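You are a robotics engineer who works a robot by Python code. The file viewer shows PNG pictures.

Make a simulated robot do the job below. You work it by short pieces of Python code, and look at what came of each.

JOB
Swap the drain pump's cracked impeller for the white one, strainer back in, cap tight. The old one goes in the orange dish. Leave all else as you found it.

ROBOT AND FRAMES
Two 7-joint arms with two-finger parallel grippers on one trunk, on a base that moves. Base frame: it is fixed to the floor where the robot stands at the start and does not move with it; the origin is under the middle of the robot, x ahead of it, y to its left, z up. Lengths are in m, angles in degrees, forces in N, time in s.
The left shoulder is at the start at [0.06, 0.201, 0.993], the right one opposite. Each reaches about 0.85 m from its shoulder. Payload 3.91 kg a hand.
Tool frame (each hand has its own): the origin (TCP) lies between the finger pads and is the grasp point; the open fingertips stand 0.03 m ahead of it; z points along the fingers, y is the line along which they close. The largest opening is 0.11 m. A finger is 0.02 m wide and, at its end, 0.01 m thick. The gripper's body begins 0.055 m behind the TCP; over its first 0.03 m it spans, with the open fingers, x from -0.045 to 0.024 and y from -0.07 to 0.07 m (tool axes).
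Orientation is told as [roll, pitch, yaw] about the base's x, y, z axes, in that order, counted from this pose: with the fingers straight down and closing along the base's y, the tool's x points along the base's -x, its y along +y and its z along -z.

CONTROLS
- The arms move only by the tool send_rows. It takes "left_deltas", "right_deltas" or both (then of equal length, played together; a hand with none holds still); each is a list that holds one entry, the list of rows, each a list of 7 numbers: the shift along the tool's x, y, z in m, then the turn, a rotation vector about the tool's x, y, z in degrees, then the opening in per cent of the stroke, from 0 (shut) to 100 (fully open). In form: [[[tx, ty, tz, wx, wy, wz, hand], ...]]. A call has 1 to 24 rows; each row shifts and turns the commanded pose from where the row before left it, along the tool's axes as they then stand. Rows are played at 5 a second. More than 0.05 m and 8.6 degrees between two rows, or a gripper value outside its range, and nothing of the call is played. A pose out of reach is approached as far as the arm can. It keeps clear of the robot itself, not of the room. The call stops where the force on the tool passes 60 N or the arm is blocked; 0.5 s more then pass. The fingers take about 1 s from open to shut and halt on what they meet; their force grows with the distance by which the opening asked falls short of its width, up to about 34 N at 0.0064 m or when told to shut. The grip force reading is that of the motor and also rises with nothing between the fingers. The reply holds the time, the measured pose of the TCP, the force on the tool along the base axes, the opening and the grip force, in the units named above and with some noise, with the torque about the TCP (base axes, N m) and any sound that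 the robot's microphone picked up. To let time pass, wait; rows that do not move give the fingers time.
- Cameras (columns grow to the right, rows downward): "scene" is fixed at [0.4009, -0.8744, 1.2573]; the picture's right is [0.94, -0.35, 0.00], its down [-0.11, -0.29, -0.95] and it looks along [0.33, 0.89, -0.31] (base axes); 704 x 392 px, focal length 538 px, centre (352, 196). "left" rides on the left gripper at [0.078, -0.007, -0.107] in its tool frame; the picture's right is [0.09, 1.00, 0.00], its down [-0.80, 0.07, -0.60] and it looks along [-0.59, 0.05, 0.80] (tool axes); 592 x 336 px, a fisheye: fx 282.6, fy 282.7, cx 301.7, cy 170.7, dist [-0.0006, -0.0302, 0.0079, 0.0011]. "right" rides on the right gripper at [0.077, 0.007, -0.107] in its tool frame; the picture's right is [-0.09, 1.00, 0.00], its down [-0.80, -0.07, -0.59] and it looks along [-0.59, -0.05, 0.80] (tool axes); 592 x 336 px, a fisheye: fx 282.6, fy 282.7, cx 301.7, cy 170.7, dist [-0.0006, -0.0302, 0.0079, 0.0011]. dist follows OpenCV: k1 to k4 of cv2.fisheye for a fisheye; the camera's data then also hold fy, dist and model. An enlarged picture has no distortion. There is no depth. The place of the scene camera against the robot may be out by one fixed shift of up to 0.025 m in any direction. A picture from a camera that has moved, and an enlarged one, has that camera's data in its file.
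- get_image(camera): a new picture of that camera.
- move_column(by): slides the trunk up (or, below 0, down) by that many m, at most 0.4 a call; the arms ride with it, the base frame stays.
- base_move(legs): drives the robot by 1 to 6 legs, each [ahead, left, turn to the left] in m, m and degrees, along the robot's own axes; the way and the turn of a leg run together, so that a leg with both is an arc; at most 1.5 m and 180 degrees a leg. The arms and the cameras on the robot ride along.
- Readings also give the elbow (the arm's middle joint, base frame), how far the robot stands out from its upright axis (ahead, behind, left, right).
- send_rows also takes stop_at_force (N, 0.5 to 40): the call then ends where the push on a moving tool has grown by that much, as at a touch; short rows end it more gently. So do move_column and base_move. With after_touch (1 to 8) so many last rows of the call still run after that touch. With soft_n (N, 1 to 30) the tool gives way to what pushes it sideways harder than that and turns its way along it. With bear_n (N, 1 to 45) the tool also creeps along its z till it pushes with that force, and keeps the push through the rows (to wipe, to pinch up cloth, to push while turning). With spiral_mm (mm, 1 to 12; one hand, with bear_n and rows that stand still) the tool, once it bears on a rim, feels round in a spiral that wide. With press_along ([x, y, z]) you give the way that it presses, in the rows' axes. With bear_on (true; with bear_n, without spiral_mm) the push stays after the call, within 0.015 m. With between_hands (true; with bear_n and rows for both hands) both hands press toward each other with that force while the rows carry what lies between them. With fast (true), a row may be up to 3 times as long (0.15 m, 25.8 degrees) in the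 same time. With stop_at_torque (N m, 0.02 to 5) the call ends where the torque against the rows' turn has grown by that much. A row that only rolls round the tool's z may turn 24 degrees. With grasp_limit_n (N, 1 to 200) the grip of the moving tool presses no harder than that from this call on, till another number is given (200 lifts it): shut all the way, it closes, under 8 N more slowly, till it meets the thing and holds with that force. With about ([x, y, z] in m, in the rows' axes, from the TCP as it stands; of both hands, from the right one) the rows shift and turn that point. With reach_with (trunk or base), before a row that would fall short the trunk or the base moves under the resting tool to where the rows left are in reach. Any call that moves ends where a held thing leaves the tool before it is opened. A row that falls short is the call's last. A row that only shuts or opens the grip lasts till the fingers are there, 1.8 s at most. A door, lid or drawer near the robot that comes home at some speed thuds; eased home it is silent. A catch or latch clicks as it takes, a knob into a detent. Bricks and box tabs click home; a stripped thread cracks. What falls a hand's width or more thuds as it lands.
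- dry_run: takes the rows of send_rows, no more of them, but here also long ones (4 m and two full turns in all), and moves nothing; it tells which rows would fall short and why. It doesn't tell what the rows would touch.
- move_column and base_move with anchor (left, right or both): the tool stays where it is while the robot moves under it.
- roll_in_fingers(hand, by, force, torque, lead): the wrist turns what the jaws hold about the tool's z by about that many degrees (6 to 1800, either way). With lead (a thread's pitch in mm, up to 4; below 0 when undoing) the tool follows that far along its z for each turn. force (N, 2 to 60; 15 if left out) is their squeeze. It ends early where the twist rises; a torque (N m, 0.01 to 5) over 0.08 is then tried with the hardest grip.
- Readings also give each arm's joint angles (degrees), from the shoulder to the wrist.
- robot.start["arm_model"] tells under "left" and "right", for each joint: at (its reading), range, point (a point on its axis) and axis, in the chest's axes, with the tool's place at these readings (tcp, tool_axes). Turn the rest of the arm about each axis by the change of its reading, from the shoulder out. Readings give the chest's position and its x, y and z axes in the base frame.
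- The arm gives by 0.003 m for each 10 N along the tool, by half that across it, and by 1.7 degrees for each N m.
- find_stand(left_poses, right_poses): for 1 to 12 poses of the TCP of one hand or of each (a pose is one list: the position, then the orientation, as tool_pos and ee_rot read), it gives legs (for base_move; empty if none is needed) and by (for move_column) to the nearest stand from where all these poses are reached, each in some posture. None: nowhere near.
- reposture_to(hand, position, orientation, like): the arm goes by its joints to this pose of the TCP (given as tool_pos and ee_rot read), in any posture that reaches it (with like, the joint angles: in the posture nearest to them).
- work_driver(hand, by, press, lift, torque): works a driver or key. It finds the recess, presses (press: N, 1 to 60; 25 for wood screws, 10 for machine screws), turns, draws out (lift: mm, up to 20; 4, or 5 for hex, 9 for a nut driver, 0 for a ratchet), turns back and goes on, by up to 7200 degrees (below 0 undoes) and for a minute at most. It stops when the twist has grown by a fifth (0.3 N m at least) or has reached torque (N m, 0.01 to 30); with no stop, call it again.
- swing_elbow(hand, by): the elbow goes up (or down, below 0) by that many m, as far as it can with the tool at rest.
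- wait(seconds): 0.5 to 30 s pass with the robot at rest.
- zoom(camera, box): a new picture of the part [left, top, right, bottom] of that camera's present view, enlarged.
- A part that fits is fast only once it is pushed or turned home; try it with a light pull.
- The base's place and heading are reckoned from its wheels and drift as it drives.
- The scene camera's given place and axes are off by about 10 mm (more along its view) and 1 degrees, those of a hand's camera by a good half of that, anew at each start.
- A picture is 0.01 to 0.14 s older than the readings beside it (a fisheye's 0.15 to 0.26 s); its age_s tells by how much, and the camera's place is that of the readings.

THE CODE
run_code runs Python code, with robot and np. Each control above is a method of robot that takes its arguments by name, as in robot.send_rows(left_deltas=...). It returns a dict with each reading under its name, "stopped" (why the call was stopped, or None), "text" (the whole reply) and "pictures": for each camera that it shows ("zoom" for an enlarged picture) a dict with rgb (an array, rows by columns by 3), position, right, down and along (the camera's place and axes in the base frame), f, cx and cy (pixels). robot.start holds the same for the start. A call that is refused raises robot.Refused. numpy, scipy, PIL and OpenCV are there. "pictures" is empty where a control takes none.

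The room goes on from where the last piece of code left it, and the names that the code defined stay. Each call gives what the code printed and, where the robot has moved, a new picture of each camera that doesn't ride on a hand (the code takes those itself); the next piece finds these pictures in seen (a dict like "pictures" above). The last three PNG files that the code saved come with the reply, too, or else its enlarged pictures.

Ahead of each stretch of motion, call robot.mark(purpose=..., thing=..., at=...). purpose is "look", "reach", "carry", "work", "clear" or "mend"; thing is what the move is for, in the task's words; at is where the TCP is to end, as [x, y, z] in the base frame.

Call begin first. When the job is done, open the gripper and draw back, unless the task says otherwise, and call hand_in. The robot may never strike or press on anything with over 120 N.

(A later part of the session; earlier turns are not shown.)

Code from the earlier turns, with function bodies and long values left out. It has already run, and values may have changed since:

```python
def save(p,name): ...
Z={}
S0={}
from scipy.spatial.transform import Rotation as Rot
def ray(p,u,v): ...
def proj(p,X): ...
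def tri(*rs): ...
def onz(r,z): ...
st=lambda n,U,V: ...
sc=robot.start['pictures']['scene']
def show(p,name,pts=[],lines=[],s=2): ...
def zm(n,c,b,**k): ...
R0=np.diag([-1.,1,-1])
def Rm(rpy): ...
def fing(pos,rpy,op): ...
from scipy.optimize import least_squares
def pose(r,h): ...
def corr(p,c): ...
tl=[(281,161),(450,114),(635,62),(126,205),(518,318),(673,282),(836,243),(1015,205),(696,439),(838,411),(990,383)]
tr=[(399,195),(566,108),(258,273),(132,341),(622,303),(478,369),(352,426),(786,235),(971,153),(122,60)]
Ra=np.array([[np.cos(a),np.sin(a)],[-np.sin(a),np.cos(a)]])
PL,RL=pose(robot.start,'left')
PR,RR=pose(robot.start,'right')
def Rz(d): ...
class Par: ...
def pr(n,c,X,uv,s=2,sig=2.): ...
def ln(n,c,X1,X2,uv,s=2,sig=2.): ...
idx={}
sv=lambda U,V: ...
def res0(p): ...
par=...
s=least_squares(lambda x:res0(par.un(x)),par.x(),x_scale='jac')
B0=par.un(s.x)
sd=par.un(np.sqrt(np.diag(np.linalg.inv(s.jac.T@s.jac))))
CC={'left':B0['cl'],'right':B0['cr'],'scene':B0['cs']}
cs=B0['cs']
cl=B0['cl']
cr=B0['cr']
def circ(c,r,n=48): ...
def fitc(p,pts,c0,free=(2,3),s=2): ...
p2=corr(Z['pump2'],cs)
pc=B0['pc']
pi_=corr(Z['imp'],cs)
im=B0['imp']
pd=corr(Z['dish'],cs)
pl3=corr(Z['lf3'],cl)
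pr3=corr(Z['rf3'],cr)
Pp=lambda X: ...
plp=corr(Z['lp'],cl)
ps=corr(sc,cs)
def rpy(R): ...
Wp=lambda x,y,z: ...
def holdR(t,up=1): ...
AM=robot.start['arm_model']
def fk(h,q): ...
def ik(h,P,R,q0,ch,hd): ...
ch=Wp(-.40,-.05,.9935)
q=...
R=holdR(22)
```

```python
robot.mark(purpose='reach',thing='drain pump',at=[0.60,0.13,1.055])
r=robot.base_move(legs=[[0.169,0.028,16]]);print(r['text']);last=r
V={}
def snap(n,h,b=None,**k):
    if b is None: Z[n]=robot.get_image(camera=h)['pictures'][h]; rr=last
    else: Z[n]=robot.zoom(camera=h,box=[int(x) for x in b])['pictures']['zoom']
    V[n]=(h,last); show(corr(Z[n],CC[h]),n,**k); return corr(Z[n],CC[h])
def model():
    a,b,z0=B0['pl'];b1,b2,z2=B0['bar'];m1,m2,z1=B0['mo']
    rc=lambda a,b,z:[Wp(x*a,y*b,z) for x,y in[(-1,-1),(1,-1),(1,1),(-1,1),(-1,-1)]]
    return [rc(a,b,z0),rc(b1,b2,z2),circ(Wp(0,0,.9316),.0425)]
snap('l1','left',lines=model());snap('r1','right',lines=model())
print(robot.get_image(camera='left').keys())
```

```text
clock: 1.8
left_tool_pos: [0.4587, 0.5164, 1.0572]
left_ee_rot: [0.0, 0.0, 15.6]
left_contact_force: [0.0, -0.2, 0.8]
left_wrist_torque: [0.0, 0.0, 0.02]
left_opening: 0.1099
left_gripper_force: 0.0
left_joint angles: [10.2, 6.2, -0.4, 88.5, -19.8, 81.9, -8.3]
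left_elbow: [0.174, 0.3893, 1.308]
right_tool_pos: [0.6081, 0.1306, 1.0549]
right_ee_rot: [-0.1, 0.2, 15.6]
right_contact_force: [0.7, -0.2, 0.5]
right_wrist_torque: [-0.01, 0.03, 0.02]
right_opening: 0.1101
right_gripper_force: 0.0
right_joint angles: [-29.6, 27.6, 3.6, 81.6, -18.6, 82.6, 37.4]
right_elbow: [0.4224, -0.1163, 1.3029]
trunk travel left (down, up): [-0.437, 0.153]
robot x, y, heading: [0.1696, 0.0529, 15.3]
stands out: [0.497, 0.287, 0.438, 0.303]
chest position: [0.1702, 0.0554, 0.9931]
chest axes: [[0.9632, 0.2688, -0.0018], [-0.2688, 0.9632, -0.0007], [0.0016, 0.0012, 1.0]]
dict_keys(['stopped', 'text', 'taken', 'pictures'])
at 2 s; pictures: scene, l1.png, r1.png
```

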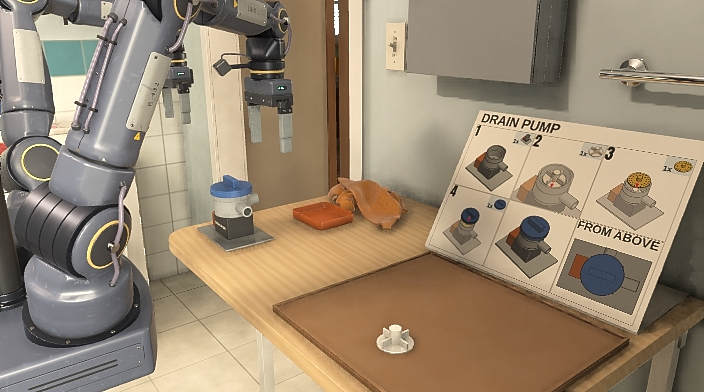

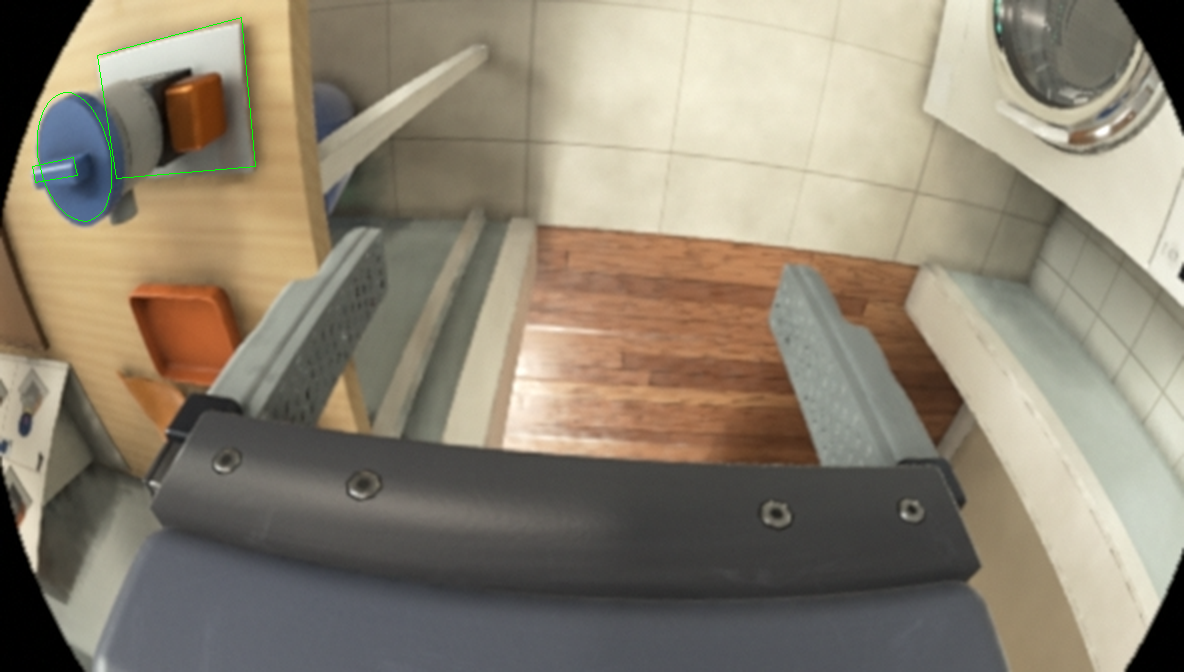

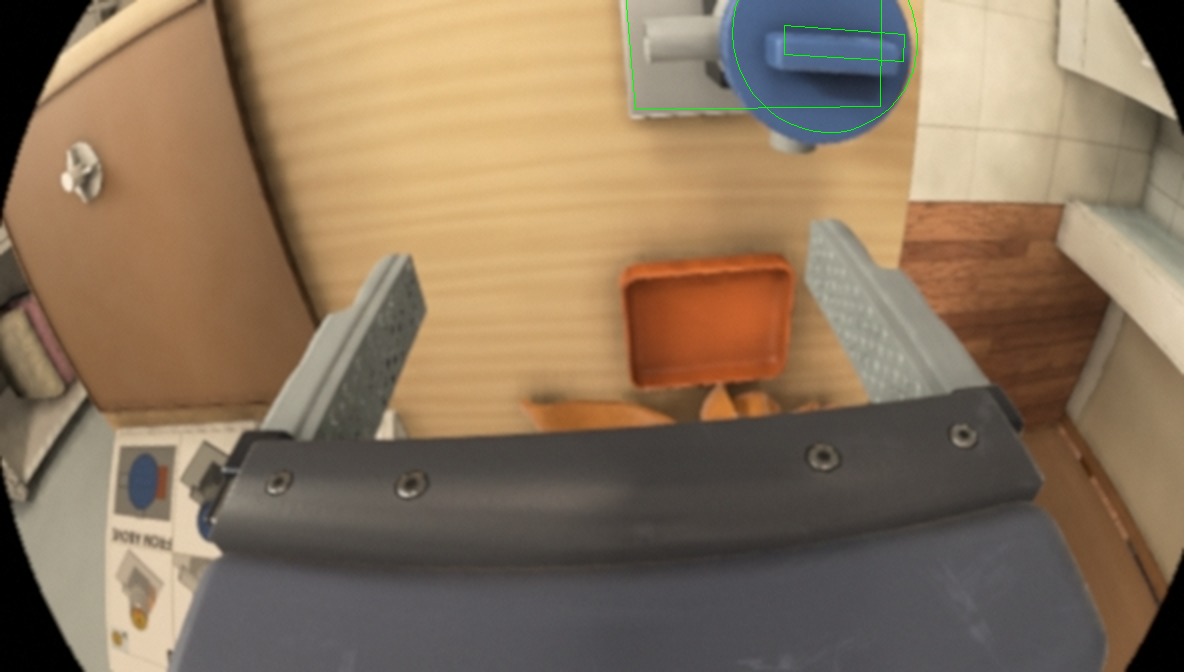

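```python
snap('l1z','left',[10,0,135,120]);snap('r1z','right',[305,0,465,90]);snap('r1i','right',[15,60,70,115])
print(robot.get_image(camera='left')['text'],robot.get_image(camera='left')['taken'])
for h,n in(('left','l1'),('right','r1'),('left','l1z'),('right','r1z')):
    P,R=pose(last,h);p=Z[n]
    print(h,R.T@(p['position']-P),R.T@p['right'],R.T@p['down'],R.T@p['along'])
print(seen['scene']['position'],seen['scene']['along'])
```

```text
taken 
left [ 0.0763 -0.0069 -0.1072] [0.0882 0.996  0.0008] [-0.8026  0.0715 -0.5922] [-0.5899  0.0517  0.8059]
right [ 0.0778  0.007  -0.1063] [-0.0881  0.9961  0.0005] [-0.8004 -0.0706 -0.5954] [-0.5931 -0.0528  0.8034]
left [ 0.0763 -0.0069 -0.1072] [0.0882 0.996  0.0008] [-0.8026  0.0715 -0.5922] [-0.5899  0.0517  0.8059]
right [ 0.0778  0.007  -0.1063] [-0.0881  0.9961  0.0005] [-0.8004 -0.0706 -0.5954] [-0.5931 -0.0528  0.8034]
[ 0.401  -0.8745  1.2573] [ 0.3338  0.8915 -0.3064]
at 2 s; pictures: l1z.png, r1z.png, r1i.png
```

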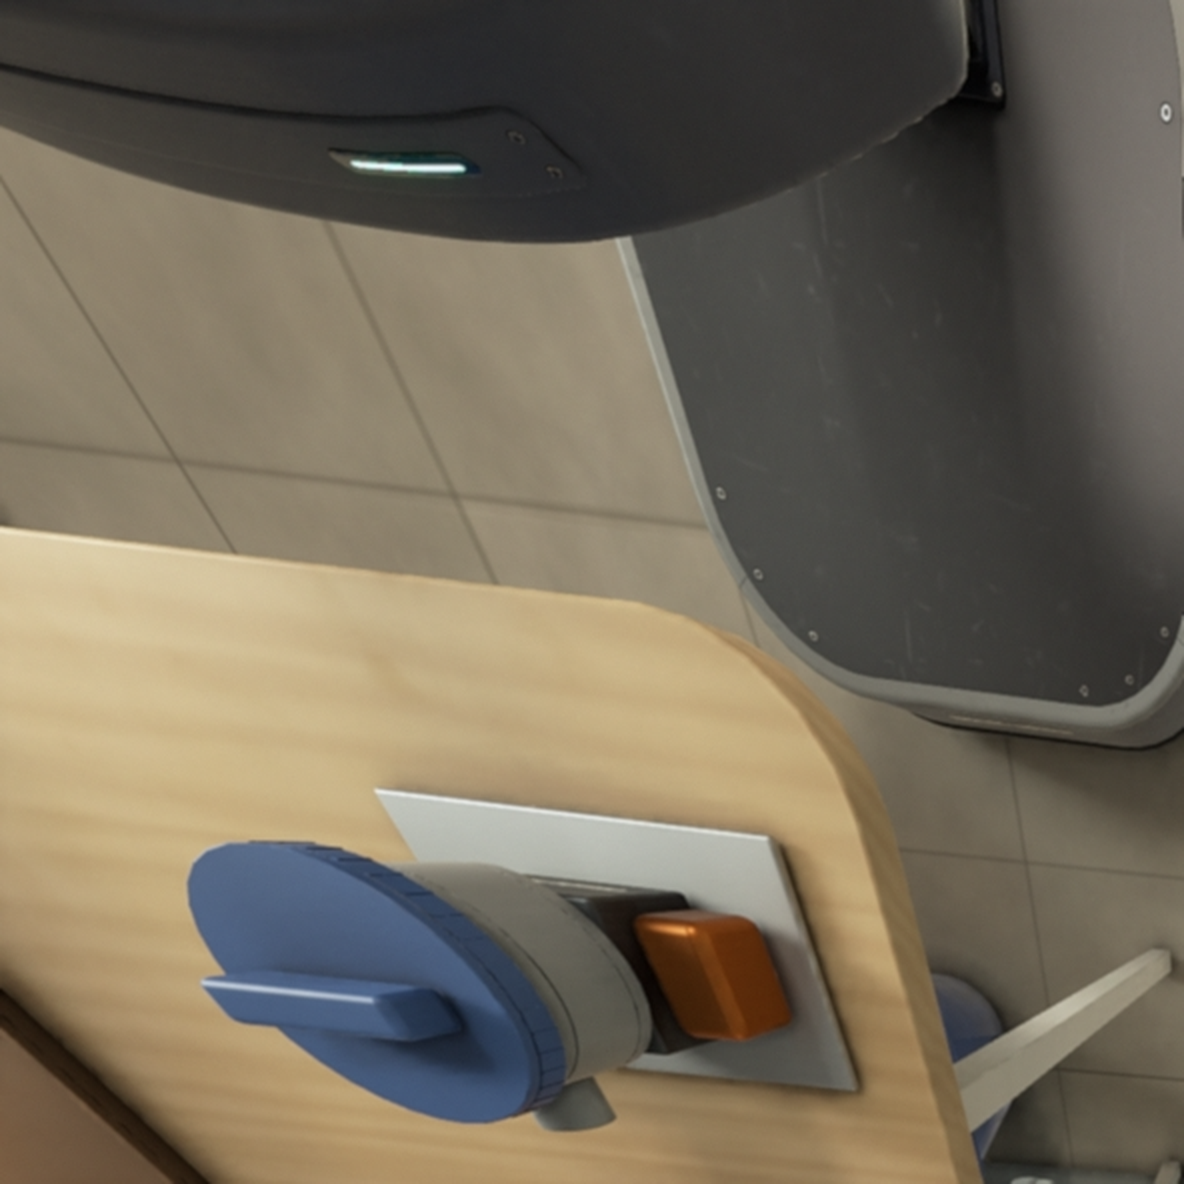

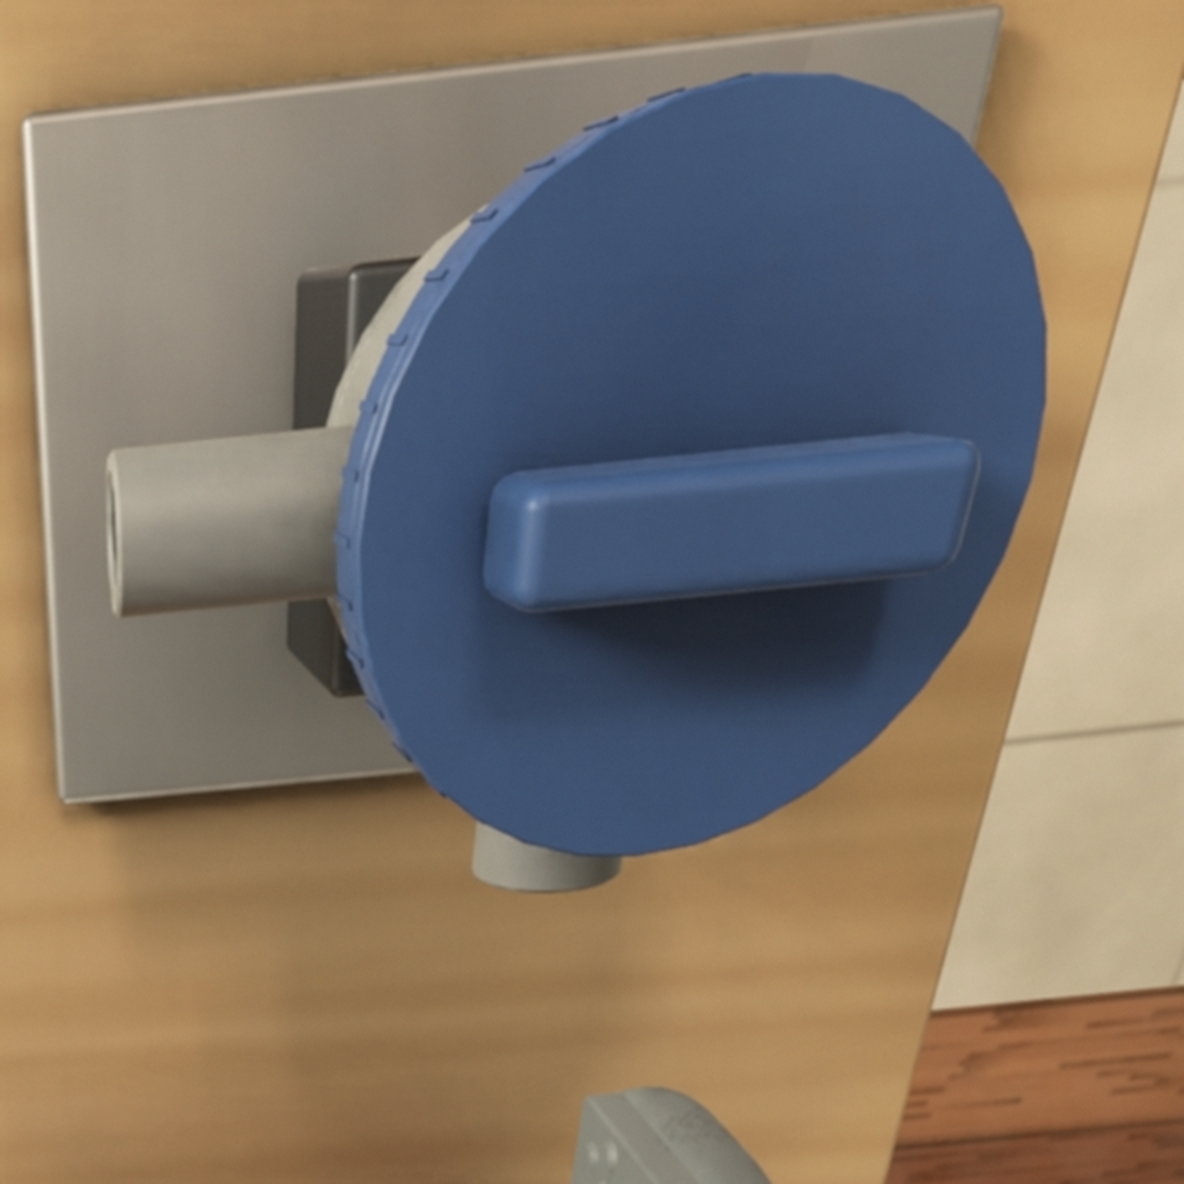

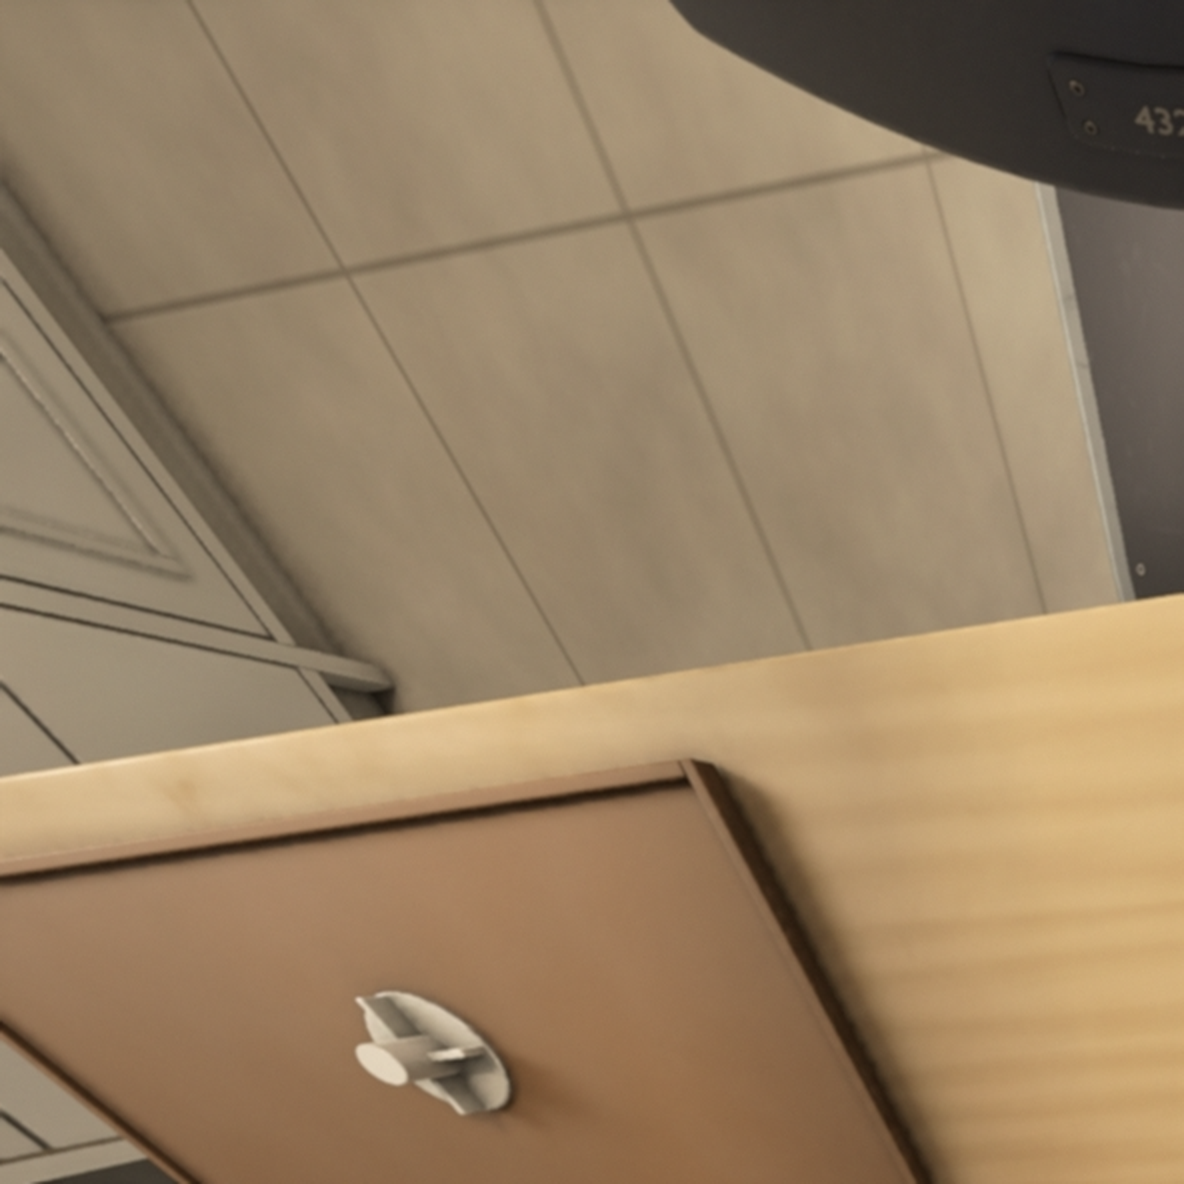

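```python
def mount(h):
    s=1 if h=='right' else -1
    a=np.radians(36.48);M=np.stack([[0,1,0],[-np.cos(a),0,-np.sin(a)],[-np.sin(a),0,np.cos(a)]],1)
    return Rz(5.05*s)@np.array([.0776,0,-.1066]),Rz(5.05*s)@M
def camtool(p,h):
    t,M=mount(h);C=np.stack([p['right'],p['down'],p['along']],1);U,_,Vt=np.linalg.svd(C);R=U@Vt@M.T
    return np.array(p['position'])-R@t,R
PL,RL=camtool(S0['left'],'left');PR,RR=camtool(S0['right'],'right');print(PL,rpy(RL),PR,rpy(RR))
for h,n in(('left','l1'),('right','r1')): P,R=camtool(Z[n],h);print(P,rpy(R),last[h+'_tool_pos'],last[h+'_ee_rot'])
def cres(n,c,C,r,pts,s=2,sig=2.):
    p=corr(Z[n],c);o=[]
    for u,v in pts:
        O,d=ray(p,u/s,v/s);X=O+d*(C[2]-O[2])/d[2];e=X-C;k=np.linalg.norm(e);e/=k
        a,b=proj(p,np.array([C+r*e,C+r*e+1e-4*np.array([-e[1],e[0],0])]))*s;t=(b-a)/np.linalg.norm(b-a);w=np.array([u,v])-a
        o.append((t[0]*w[1]-t[1]*w[0])/sig)
    return np.array(o)
def res1(p):
    r=[res0(p)];cl,cr,cs=p['cl'],p['cr'],p['cs']
    od=p['od'];O=lambda X:Rz(od[2])@(np.array(X)-[.53,.21,0])+[.53+od[0],.21+od[1],0]
    W0=lambda x,y,z:np.array([p['pc'][0],p['pc'][1],0])+Rz(p['pc'][2])@np.array([x,y,z])
    W=lambda *a:O(W0(*a))
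    a,b,z0=p['pl'];m1,m2,z1=p['mo'];g=p['grid']
    r+=[pr('l1z',cl,W(-a,-b,z0),(377,791)),pr('l1z',cl,W(-a,b,z0),(769,838)),pr('l1z',cl,W(a,b,z0),(853,1090)),
        pr('r1z',cr,W(-a,-b,z0),(29,123),sig=3),pr('r1z',cr,W(a,-b,z0),(64,801),sig=3),pr('r1z',cr,W(-a,b,z0),(1000,9),sig=3),
        pr('r1z',cr,W(-m1,-m2,z1),(352,268),sig=3),pr('r1z',cr,W(m1,-m2,z1),(337,695),sig=3),pr('r1z',cr,W(m1,-m2,z0),(287,646),sig=3),
        pr('r1i',cr,O(p['imp']),(383,1064)),pr('r1i',cr,O(p['tc']),(690,760))]
    for n,c,uv in[('l1z',cl,(453,495)),('l1z',cl,(179,461)),('l1z',cl,(1027,861)),('l1z',cl,(1058,1069)),('r1i',cr,(346,270)),('r1i',cr,(630,214)),('r1i',cr,(927,158))]:
        X=Rz(-B0['grid'][2])@onz(ray(Z[n],uv[0]/2,uv[1]/2),0);ij=np.round((X[:2]-B0['grid'][:2])/.3044)
        r+=[pr(n,c,O(Rz(g[2])@np.array([g[0]+g[3]*ij[0],g[1]+g[4]*ij[1],0])),uv,sig=3)]
    zc,rc=p['cap']
    r+=[cres('r1z',cr,W(0,0,zc),rc,[(830,76),(960,134),(1030,250),(1046,380),(1000,575),(880,735),(750,824),(620,855),(480,823),(375,670),(364,520),(430,320),(560,165)],sig=3),
        cres('l1z',cl,W(0,0,zc),rc,[(188,885),(215,847),(215,960),(330,1068),(420,1112),(480,1121),(530,1070),(470,960),(340,868)],sig=3),
        cres('pump2',cs,W0(0,0,zc),rc,[(386,245),(420,210),(500,172),(850,152),(940,175),(982,215),(900,270),(700,306),(560,307),(440,285)],sig=4)]
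    return np.concatenate(r)
par1=Par(**B0,od=[0,0,0],cap=[.9316,.0425])
s=least_squares(lambda x:res1(par1.un(x)),par1.x(),x_scale='jac');B1=par1.un(s.x)
sd=par1.un(np.sqrt(np.diag(np.linalg.inv(s.jac.T@s.jac))))
for k in B1: print(k,B1[k],'+-',sd[k])
print(np.sqrt(np.mean(s.fun**2)),s.fun.round(1))
```

```text
[0.4051 0.3687 1.0571] [-0.0498 -0.0202 -0.0738] [ 0.4424 -0.0431  1.0541] [-0.0647  0.0316  0.0012]
[0.4594 0.5164 1.0576] [-0.0581  0.1642 15.6105] [0.4587, 0.5164, 1.0572] [0.0, 0.0, 15.6]
[0.6077 0.1306 1.0547] [-0.1301  0.1424 15.5931] [0.6081, 0.1306, 1.0549] [-0.1, 0.2, 15.6]
cl [ 0.0053 -0.0011  0.0034 -0.0039  0.0047 -0.009 ] +- [0.0001 0.0003 0.0006 0.0014 0.0008 0.0007]
cr [-0.0039  0.0027  0.0025  0.0008  0.008   0.0073] +- [0.0001 0.0003 0.0006 0.0013 0.0009 0.0008]
cs [-0.0028  0.0118 -0.0192  0.0037  0.0009  0.0038] +- [0.0018 0.0019 0.0031 0.0019 0.0018 0.0018]
tip [0.0097 0.0554 0.0295] +- [0.0001 0.0002 0.0005]
tap 1.4459084375609117e-05 +- 0.00010751593932378408
scr [ 0.0242  0.0245  0.0447 -0.0648] +- [0.0009 0.0005 0.0008 0.0008]
bod [ 0.0254  0.0516 -0.0756] +- [0.0016 0.0017 0.0011]
grid [ 0.2498 -0.0745 16.8147  0.3049  0.3048] +- [0.0016 0.0012 0.0856 0.0009 0.0005]
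pc [ 0.5348  0.2115 15.9275] +- [0.0005 0.0004 0.1133]
pl [0.054  0.079  0.8249] +- [0.0002 0.0002 0.0007]
mo [0.0293 0.0334 0.8714] +- [0.0002 0.0002 0.0007]
bar [0.0058 0.0262 0.9476] +- [0.0004 0.0006 0.0007]
imp [ 0.6776 -0.3     0.8508] +- [0.0009 0.0012 0.001 ]
tc [ 0.5407 -0.1395  0.828 ] +- [0.0008 0.0012 0.0015]
od [ 0.0044 -0.0019 -0.5239] +- [0.0003 0.0003 0.0739]
cap [0.9305 0.0427] +- [0.0006 0.0001]
0.6876401435203633 [ 1.3 -0.3  0.9 -0.5  0.6 -1.1 -1.   0.7  0.6  0.1  1.   0.9 -0.2  0.8 -1.3  0.2  0.1  0.3  0.2  1.4 -0.9 -0.5  0.9 -0.2  0.1 -0.9 -0.3 -0.6  0.3 -0.3  0.3
 -0.4 -0.   0.2 -0.   0.6  0.5  0.   0.6 -0.4 -1.3  0.  -1.1 -0.4  0.5 -0.3  0.6  0.2  0.4 -0.   0.5  0.3  0.7  0.5 -0.2 -2.1  0.4  0.7  0.4  0.4  0.7  0.3
  0.5 -0.7  0.2 -0.9 -0.7  1.5 -1.4  0.3 -0.3 -0.5 -0.2 -0.7 -0.8 -0.5 -0.9 -0.7 -0.1 -0.  -0.8  0.5  0.3  1.1 -0.2 -0.1  1.1 -0.4  0.3  0.1 -0.9 -0.2  0.5
  0.3 -0.3 -0.4 -0.8 -0.3 -0.9 -0.7  0.5  1.2  0.8 -0.3  0.  -0.8 -0.1 -0.6  0.6 -0.5 -0.2 -0.8  1.4  1.7  0.3 -0.5  0.1 -1.6 -0.1 -1.6 -0.1  1.1  0.1 -1.4
 -0.3 -1.4  0.  -1.   0.3  2.  -0.2  1.1  0.6  1.8 -0.4 -0.4 -0.2  0.5 -0.9  0.3  0.9  0.3 -1.3 -0.3 -0.4 -0.  -0.  -0.2  0.3  0.4 -0.4  0.2  0.   0.3  0.3
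  0.3  0.2  0.8 -0.2  0.3  0.3 -1.9  1.2 -0.2  0.  -0.1 -0.6  1.1 -0.4  0.3  0.3  0.2 -0.3  0.  -0.   0.6  0.2 -0.  -0.3 -1.3 -0.2  0.2  1.1  0.1  0.2  0.3
 -1.2  0.2  0.3  0.8 -0.6 -0.2  0.6 -0.6  0.9  0.6 -0.4  0.  -0.6  1.7 -0.3  0.6  0.1  0.7 -0.   0.9  0.6  0.1 -0.2  0.2 -0.7 -0.7  1.1 -0.  -0.  -0.2  1.1
 -0.7 -0.6 -0.2  0.2  0.5  0.4  0.6  0.  -0.3 -0.7  0.   1.4  0.6  0.5 -0.6  0.9 -0.4 -0.9  0.6  0.1 -0.2 -0.3 -0.7]
at 2 s; pictures: none, as the robot has not moved
```

```python
from scipy.spatial.transform import Slerp
od=B1['od'];O=lambda X:Rz(od[2])@(np.array(X)-[.53,.21,0])+[.53+od[0],.21+od[1],0]
pc=np.r_[O([*B1['pc'][:2],0])[:2],B1['pc'][2]+od[2]];IMP=O(B1['imp']);print(pc,IMP)
CC['left'],CC['right']=B1['cl'],B1['cr']
q_=corr(sc,B1['cs']);M0=np.stack([sc['right'],sc['down'],sc['along']],1);M1=Rz(od[2])@np.stack([q_['right'],q_['down'],q_['along']],1)
CC['scene']=np.r_[M0.T@(O(q_['position'])-sc['position']),Rot.from_matrix(M0.T@M1).as_rotvec()]
def model():
    a,b,z0=B1['pl'];b1,b2,z2=B1['bar']
    rc=lambda a,b,z:[Wp(x*a,y*b,z) for x,y in[(-1,-1),(1,-1),(1,1),(-1,1),(-1,-1)]]
    return [rc(a,b,z0),rc(b1,b2,z2),circ(Wp(0,0,B1['cap'][0]),B1['cap'][1])]
def now(h): return camtool(robot.get_image(camera=h)['pictures'][h],h)
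OP={'left':100,'right':100}
def ease(n,a=.25):
    t=np.linspace(0,1,2001);v=np.minimum(1,np.minimum(t,1-t)/a);s=np.cumsum(v);s/=s[-1];return np.interp(np.arange(1,n+1)/n,t,s)
def curve(pts,rad=.04):
    pts=[np.array(p,float) for p in pts];o=[pts[0]]
    for a,b,c in zip(pts,pts[1:],pts[2:]):
        l1,l2=np.linalg.norm(a-b),np.linalg.norm(c-b);A=b+(a-b)*min(rad/l1,.5);C=b+(c-b)*min(rad/l2,.5)
        o+=[(1-t)**2*A+2*t*(1-t)*b+t*t*C for t in np.linspace(0,1,20)]
    o=np.array(o+[pts[-1]]);s=np.r_[0,np.cumsum(np.linalg.norm(np.diff(o,axis=0),axis=1)+1e-9)]
    return lambda u:np.array([np.interp(u*s[-1],s,o[:,i]) for i in range(3)])
def plan(h,pts,R1,op,n,rad=.04,rs=(0,1),os_=(0,1),start=None):
    P,R=start or now(h);f=curve([P]+list(pts),rad);rv=Rot.from_matrix(R1@R.T).as_rotvec();Rs=R;rows=[];o0=OP[h]
    for u in ease(n):
        Pn=f(u);Rn=Rot.from_rotvec(rv*np.clip((u-rs[0])/(rs[1]-rs[0]),0,1)).as_matrix()@Rs
        rows.append([*map(float,R.T@(Pn-P)),*map(float,Rot.from_matrix(R.T@Rn).as_rotvec(degrees=True)),float(o0+(op-o0)*np.clip((u-os_[0])/(os_[1]-os_[0]),0,1))]);P,R=Pn,Rn
    return rows
def rep(r,hs=('left','right')):
    print('t',r['clock'],'stopped',r['stopped'])
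    for h in hs:
        P,R=now(h);print(h,P,rpy(R).round(2),'read',r[h+'_tool_pos'],'F',r[h+'_contact_force'],'T',r[h+'_wrist_torque'],'op',r[h+'_opening'],r[h+'_gripper_force'],r[h+'_joint angles'])
    for l in r['text'].split('\n'):
        if not l.startswith(('clock','left_','right_','trunk','robot x','stands','chest')): print('  >',l)
def go(left=None,right=None,**k):
    global last
    a={}
    if left is not None:a['left_deltas']=[left];OP['left']=left[-1][6]
    if right is not None:a['right_deltas']=[right];OP['right']=right[-1][6]
    last=robot.send_rows(**a,**k);rep(last);return last
RH=holdR(20);PH=Wp(0,.012,.846)-.03*RH[:,2]
rl=plan('left',[PH-.15*RH[:,2],PH-.05*RH[:,2]],RH,78,20,rs=(0,.92))
rr=plan('right',[Wp(0,0,1.035),Wp(0,0,1.0)],Rm([0,0,pc[2]-90]),30,20)
print(np.abs(np.array(rl)).max(0),max(np.linalg.norm(x[3:6]) for x in rl))
print(robot.dry_run(left_deltas=[rl+[[0,0,.05,0,0,0,78]]+[[0,0,0,0,0,0,78]]*3],right_deltas=[rr+[[0,0,.037,0,0,0,30]]+[[0,0,0,0,0,-90,30]]*3])['text'])
```

```text
[ 0.5392  0.2095 15.4036] [ 0.6774 -0.3032  0.8508]
[ 0.0025  0.0105  0.0196  3.9324  3.9305  5.605  99.8519] 7.894905397486865
every row is in reach
at 2 s; pictures: scene
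```

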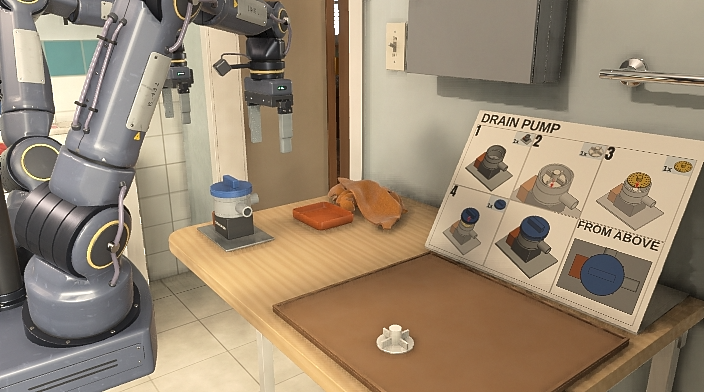

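```python
robot.mark(purpose='reach',thing='drain pump body (left hand) and cap (right hand)',at=[float(x) for x in PH])
go(rl,rr)
snap('l2','left',[160,0,440,220],lines=model());snap('r2','right',[200,50,400,220],lines=model())
```

```text
t 7.2 stopped None
left [0.5157 0.2923 0.8725] [ -0.21  70.01 105.09] read [0.5145, 0.2911, 0.8726] F [-0.4, 0.5, -0.2] T [-0.03, -0.01, -0.02] op 0.087 0.0 [21.6, 37.7, -0.6, 112.0, 51.1, 66.0, 30.4]
right [0.5374 0.2081 1.0015] [ -0.19   0.11 -74.67] read [0.5367, 0.2079, 1.0] F [-0.3, 0.0, -0.8] T [0.01, 0.0, 0.04] op 0.0321 0.0 [-51.2, 35.0, -12.7, 87.4, -8.2, 71.4, 133.7]
  > left joints allow a turn about the tool's z of: [300.0, -150.0]
  > right joints allow a turn about the tool's z of: [90.0, -340.0]
at 7 s; pictures: scene, l2.png, r2.png
```

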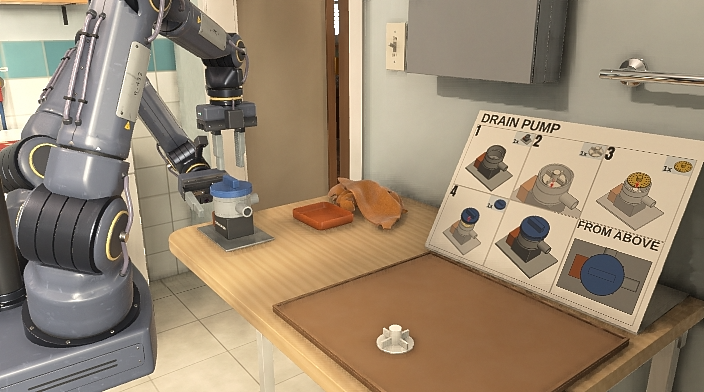

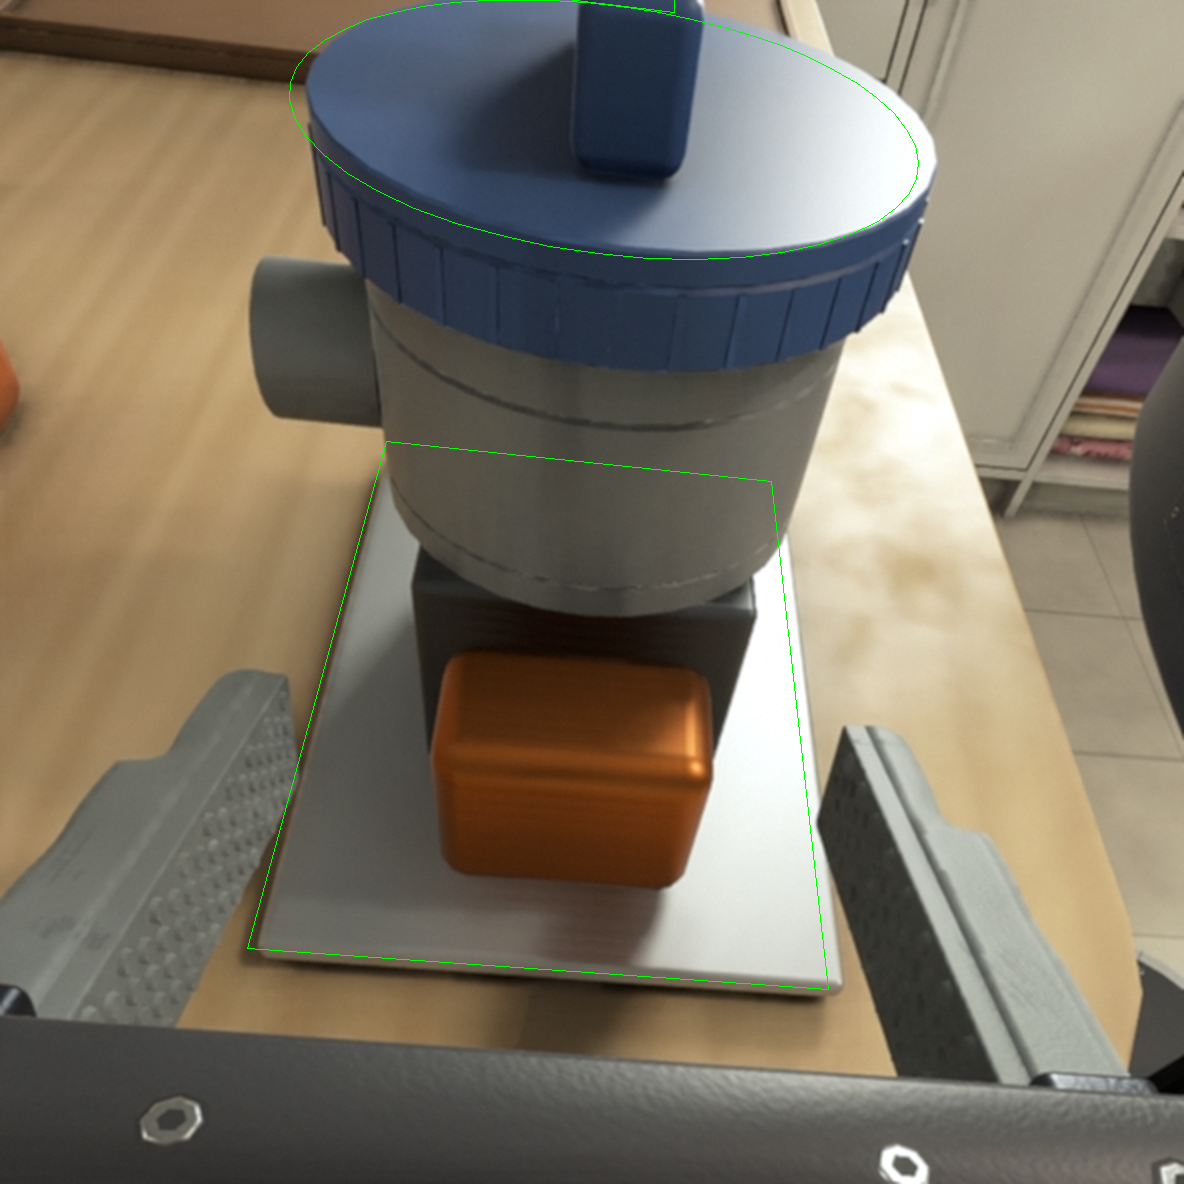

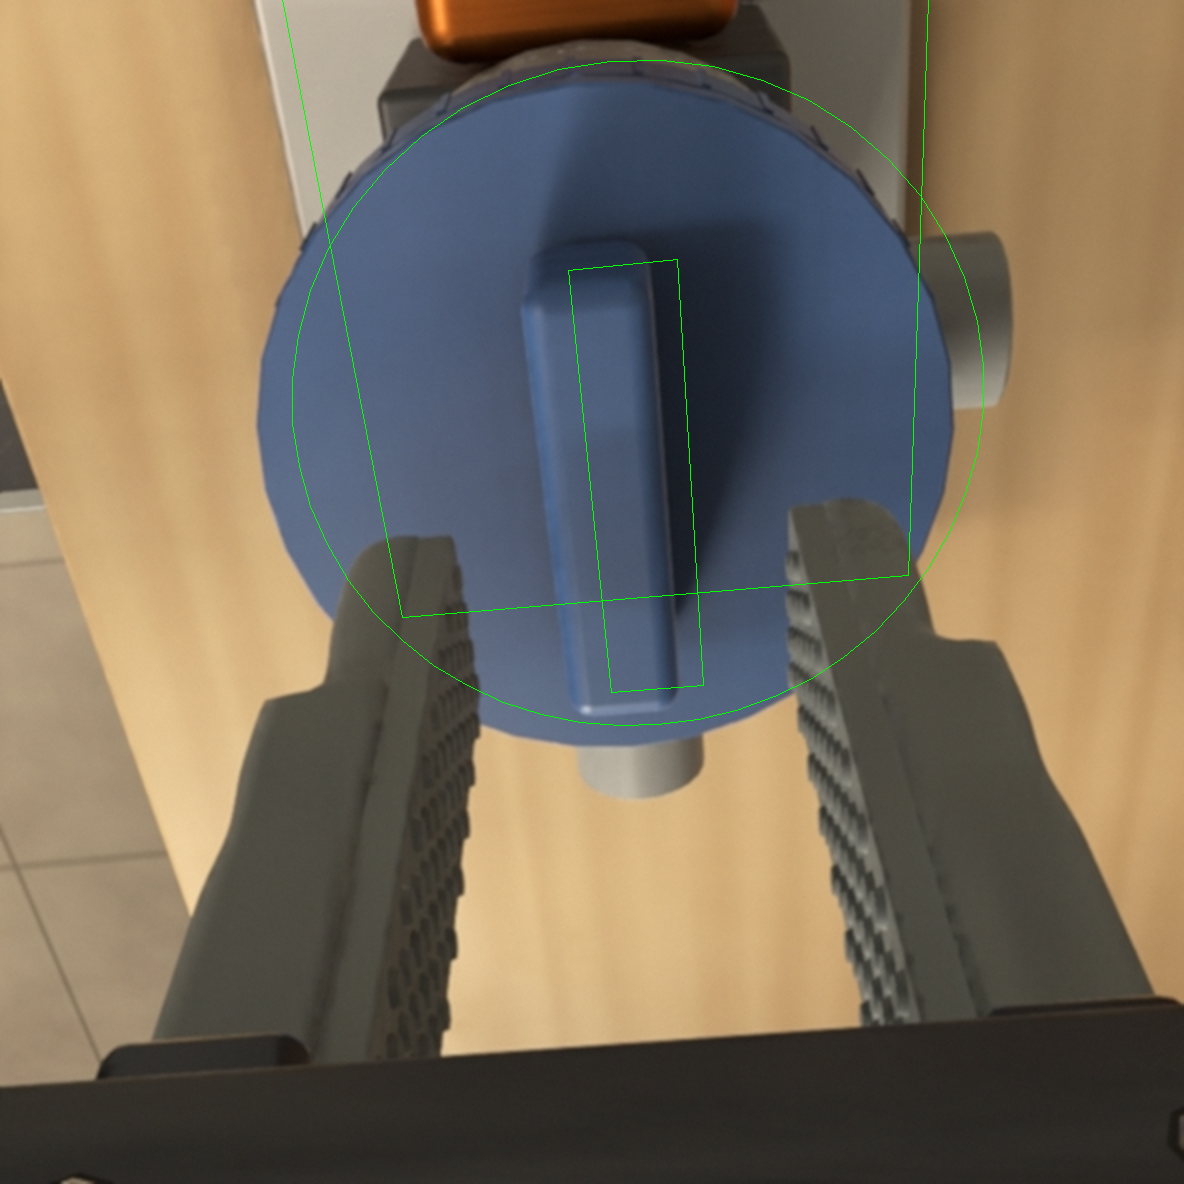

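```python
print(last['robot x, y, heading'],last['chest position'],last['chest axes'])
def fc(n,pts,c0,free):
    h=V[n][0];c0=np.array(c0,float)
    def f(x):
        c=c0.copy();c[list(free)]=x;return cres(n,CC[h],c[:3],c[3],pts,sig=1)
    o=least_squares(f,c0[list(free)],x_scale=.001);c=c0.copy();c[list(free)]=o.x
    t=''
    if h!='scene':P,R=camtool(Z[n],h);t=R.T@(c[:3]-P)
    print(n,c,'pump',Pp(c[:3]),'tool',t,'rms',np.sqrt(np.mean(o.fun**2)).round(1));return c
r2p=[(258,420),(285,290),(400,150),(600,82),(760,115),(880,215),(945,350),(952,440),(925,545),(770,703),(620,746),(500,730),(320,605),(270,500)]
l2p=[(307,92),(340,42),(420,8),(780,35),(880,90),(936,158),(900,215),(800,248),(690,255),(560,243),(430,205),(340,148)]
fc('r2',r2p,[*pc[:2],.9305,.0427],(0,1,2));fc('r2',r2p,[*pc[:2],.9305,.0427],(0,1,3));fc('l2',l2p,[*pc[:2],.9305,.0427],(0,1,2))
p=corr(Z['l2'],CC['left']);print([Pp(onz(ray(p,u/2,v/2),.8249)) for u,v in[(258,946),(843,987)]],[Pp(onz(ray(p,u/2,v/2),.8714)) for u,v in[(412,593),(757,617)]],Pp(now('left')[0]),Pp(now('right')[0]))
def fing2(h):
    P,R=now(h);op=last[h+'_opening'];return fing(P,rpy(R),op)
show(corr(Z['r2'],CC['right']),'r2',lines=fing2('right'))
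snap('s2','scene',[170,120,290,255],lines=model()+fing2('right')+fing2('left'))
```

```text
[0.1694, 0.0528, 15.3] [0.17, 0.0555, 0.9931] [[0.9633, 0.2685, -0.0018], [-0.2685, 0.9633, -0.0009], [0.0015, 0.0014, 1.0]]
r2 [0.5356 0.2069 0.9325 0.0427] pump [-0.0042 -0.0016  0.9325] tool [-0.0008 -0.0019  0.069 ] rms 1.3
r2 [0.5358 0.2061 0.9305 0.0432] pump [-0.0042 -0.0024  0.9305] tool [-0.0017 -0.0019  0.071 ] rms 1.3
l2 [0.5372 0.2082 0.9308 0.0427] pump [-0.0023 -0.0007  0.9308] tool [0.0844 0.0013 0.0616] rms 1.7
[array([0.0522, 0.0784, 0.8249]), array([-0.0568,  0.0783,  0.8249])] [array([0.027 , 0.0337, 0.8714]), array([-0.0322,  0.0316,  0.8714])] [-0.0007  0.086   0.8725] [-0.0021 -0.0009  1.0015]
at 7 s; pictures: r2.png, s2.png
```

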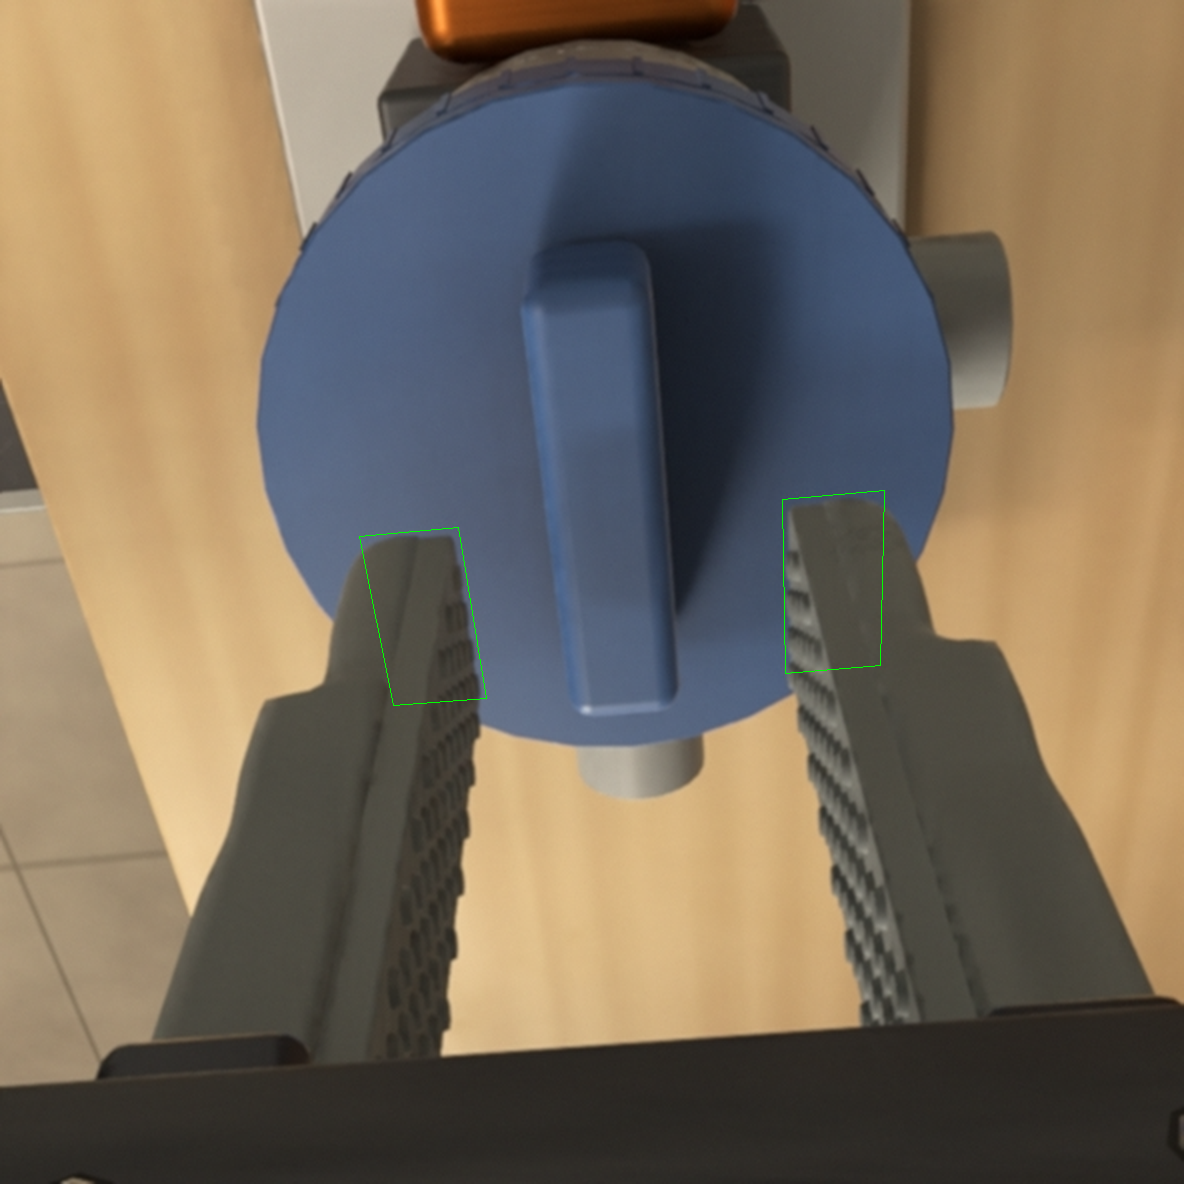

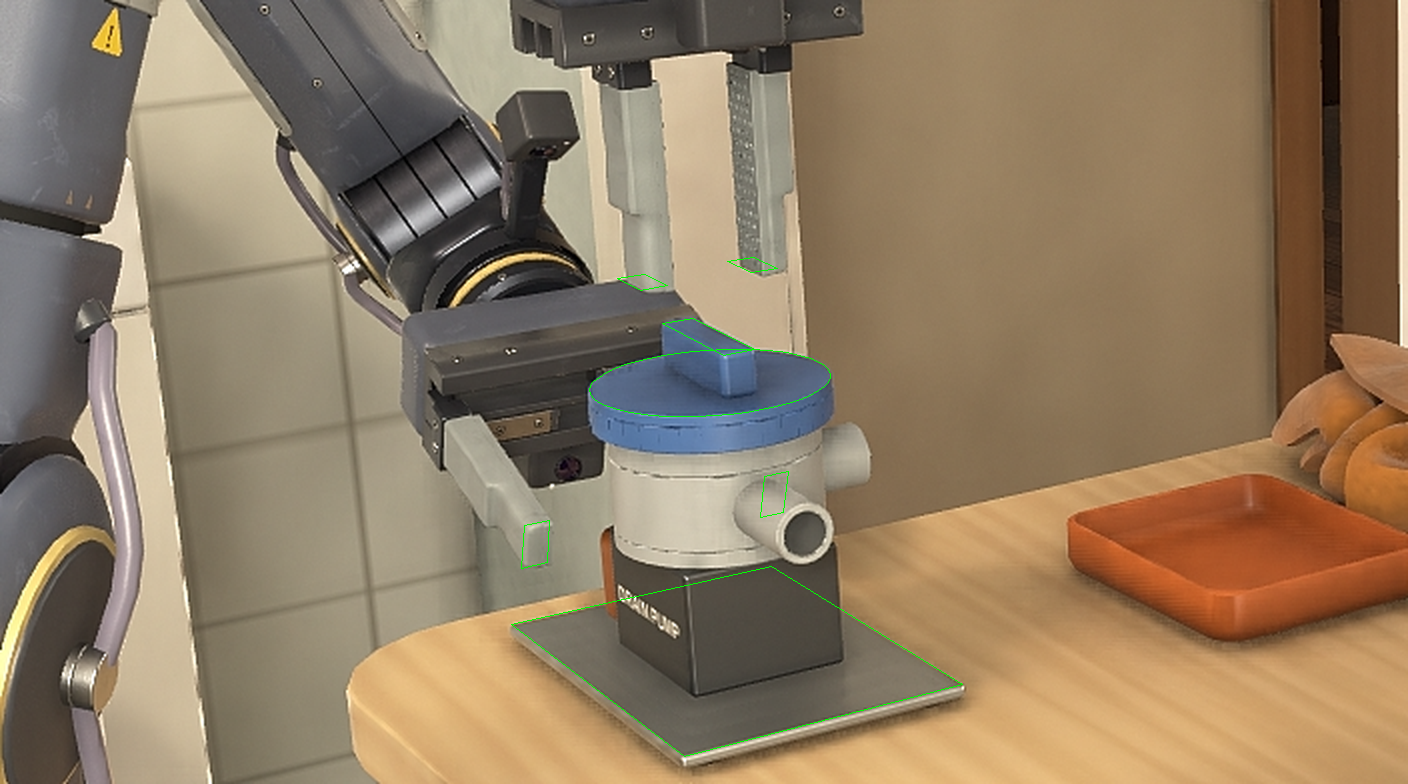

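```python
PH=Wp(-.0024,.0115,.846)-.03*RH[:,2]
robot.mark(purpose='reach',thing='drain pump body, to hold it',at=[float(x) for x in PH])
rl=plan('left',[PH],RH,66,6)+[[0,0,0,0,0,0,0]]
go(rl)
snap('l3','left',[150,0,450,220],lines=model());snap('r3','right',[200,50,400,220],lines=model())
```

```text
t 9.5 stopped None
left [0.5252 0.2474 0.8565] [ -0.11  69.96 105.62] read [0.5258, 0.2466, 0.8568] F [-0.3, 0.2, 0.4] T [0.05, -0.04, -0.02] op 0.0599 33.7 [18.6, 41.6, 2.6, 114.9, 57.0, 58.4, 27.1]
right [0.5373 0.2083 1.0016] [ -0.19   0.12 -74.67] read [0.5366, 0.208, 1.0001] F [-1.1, -0.1, -0.2] T [-0.03, -0.04, -0.01] op 0.0321 0.1 [-51.2, 35.0, -12.7, 87.3, -8.2, 71.4, 133.7]
  > left joints allow a turn about the tool's z of: [300.0, -150.0]
at 10 s; pictures: scene, l3.png, r3.png
```

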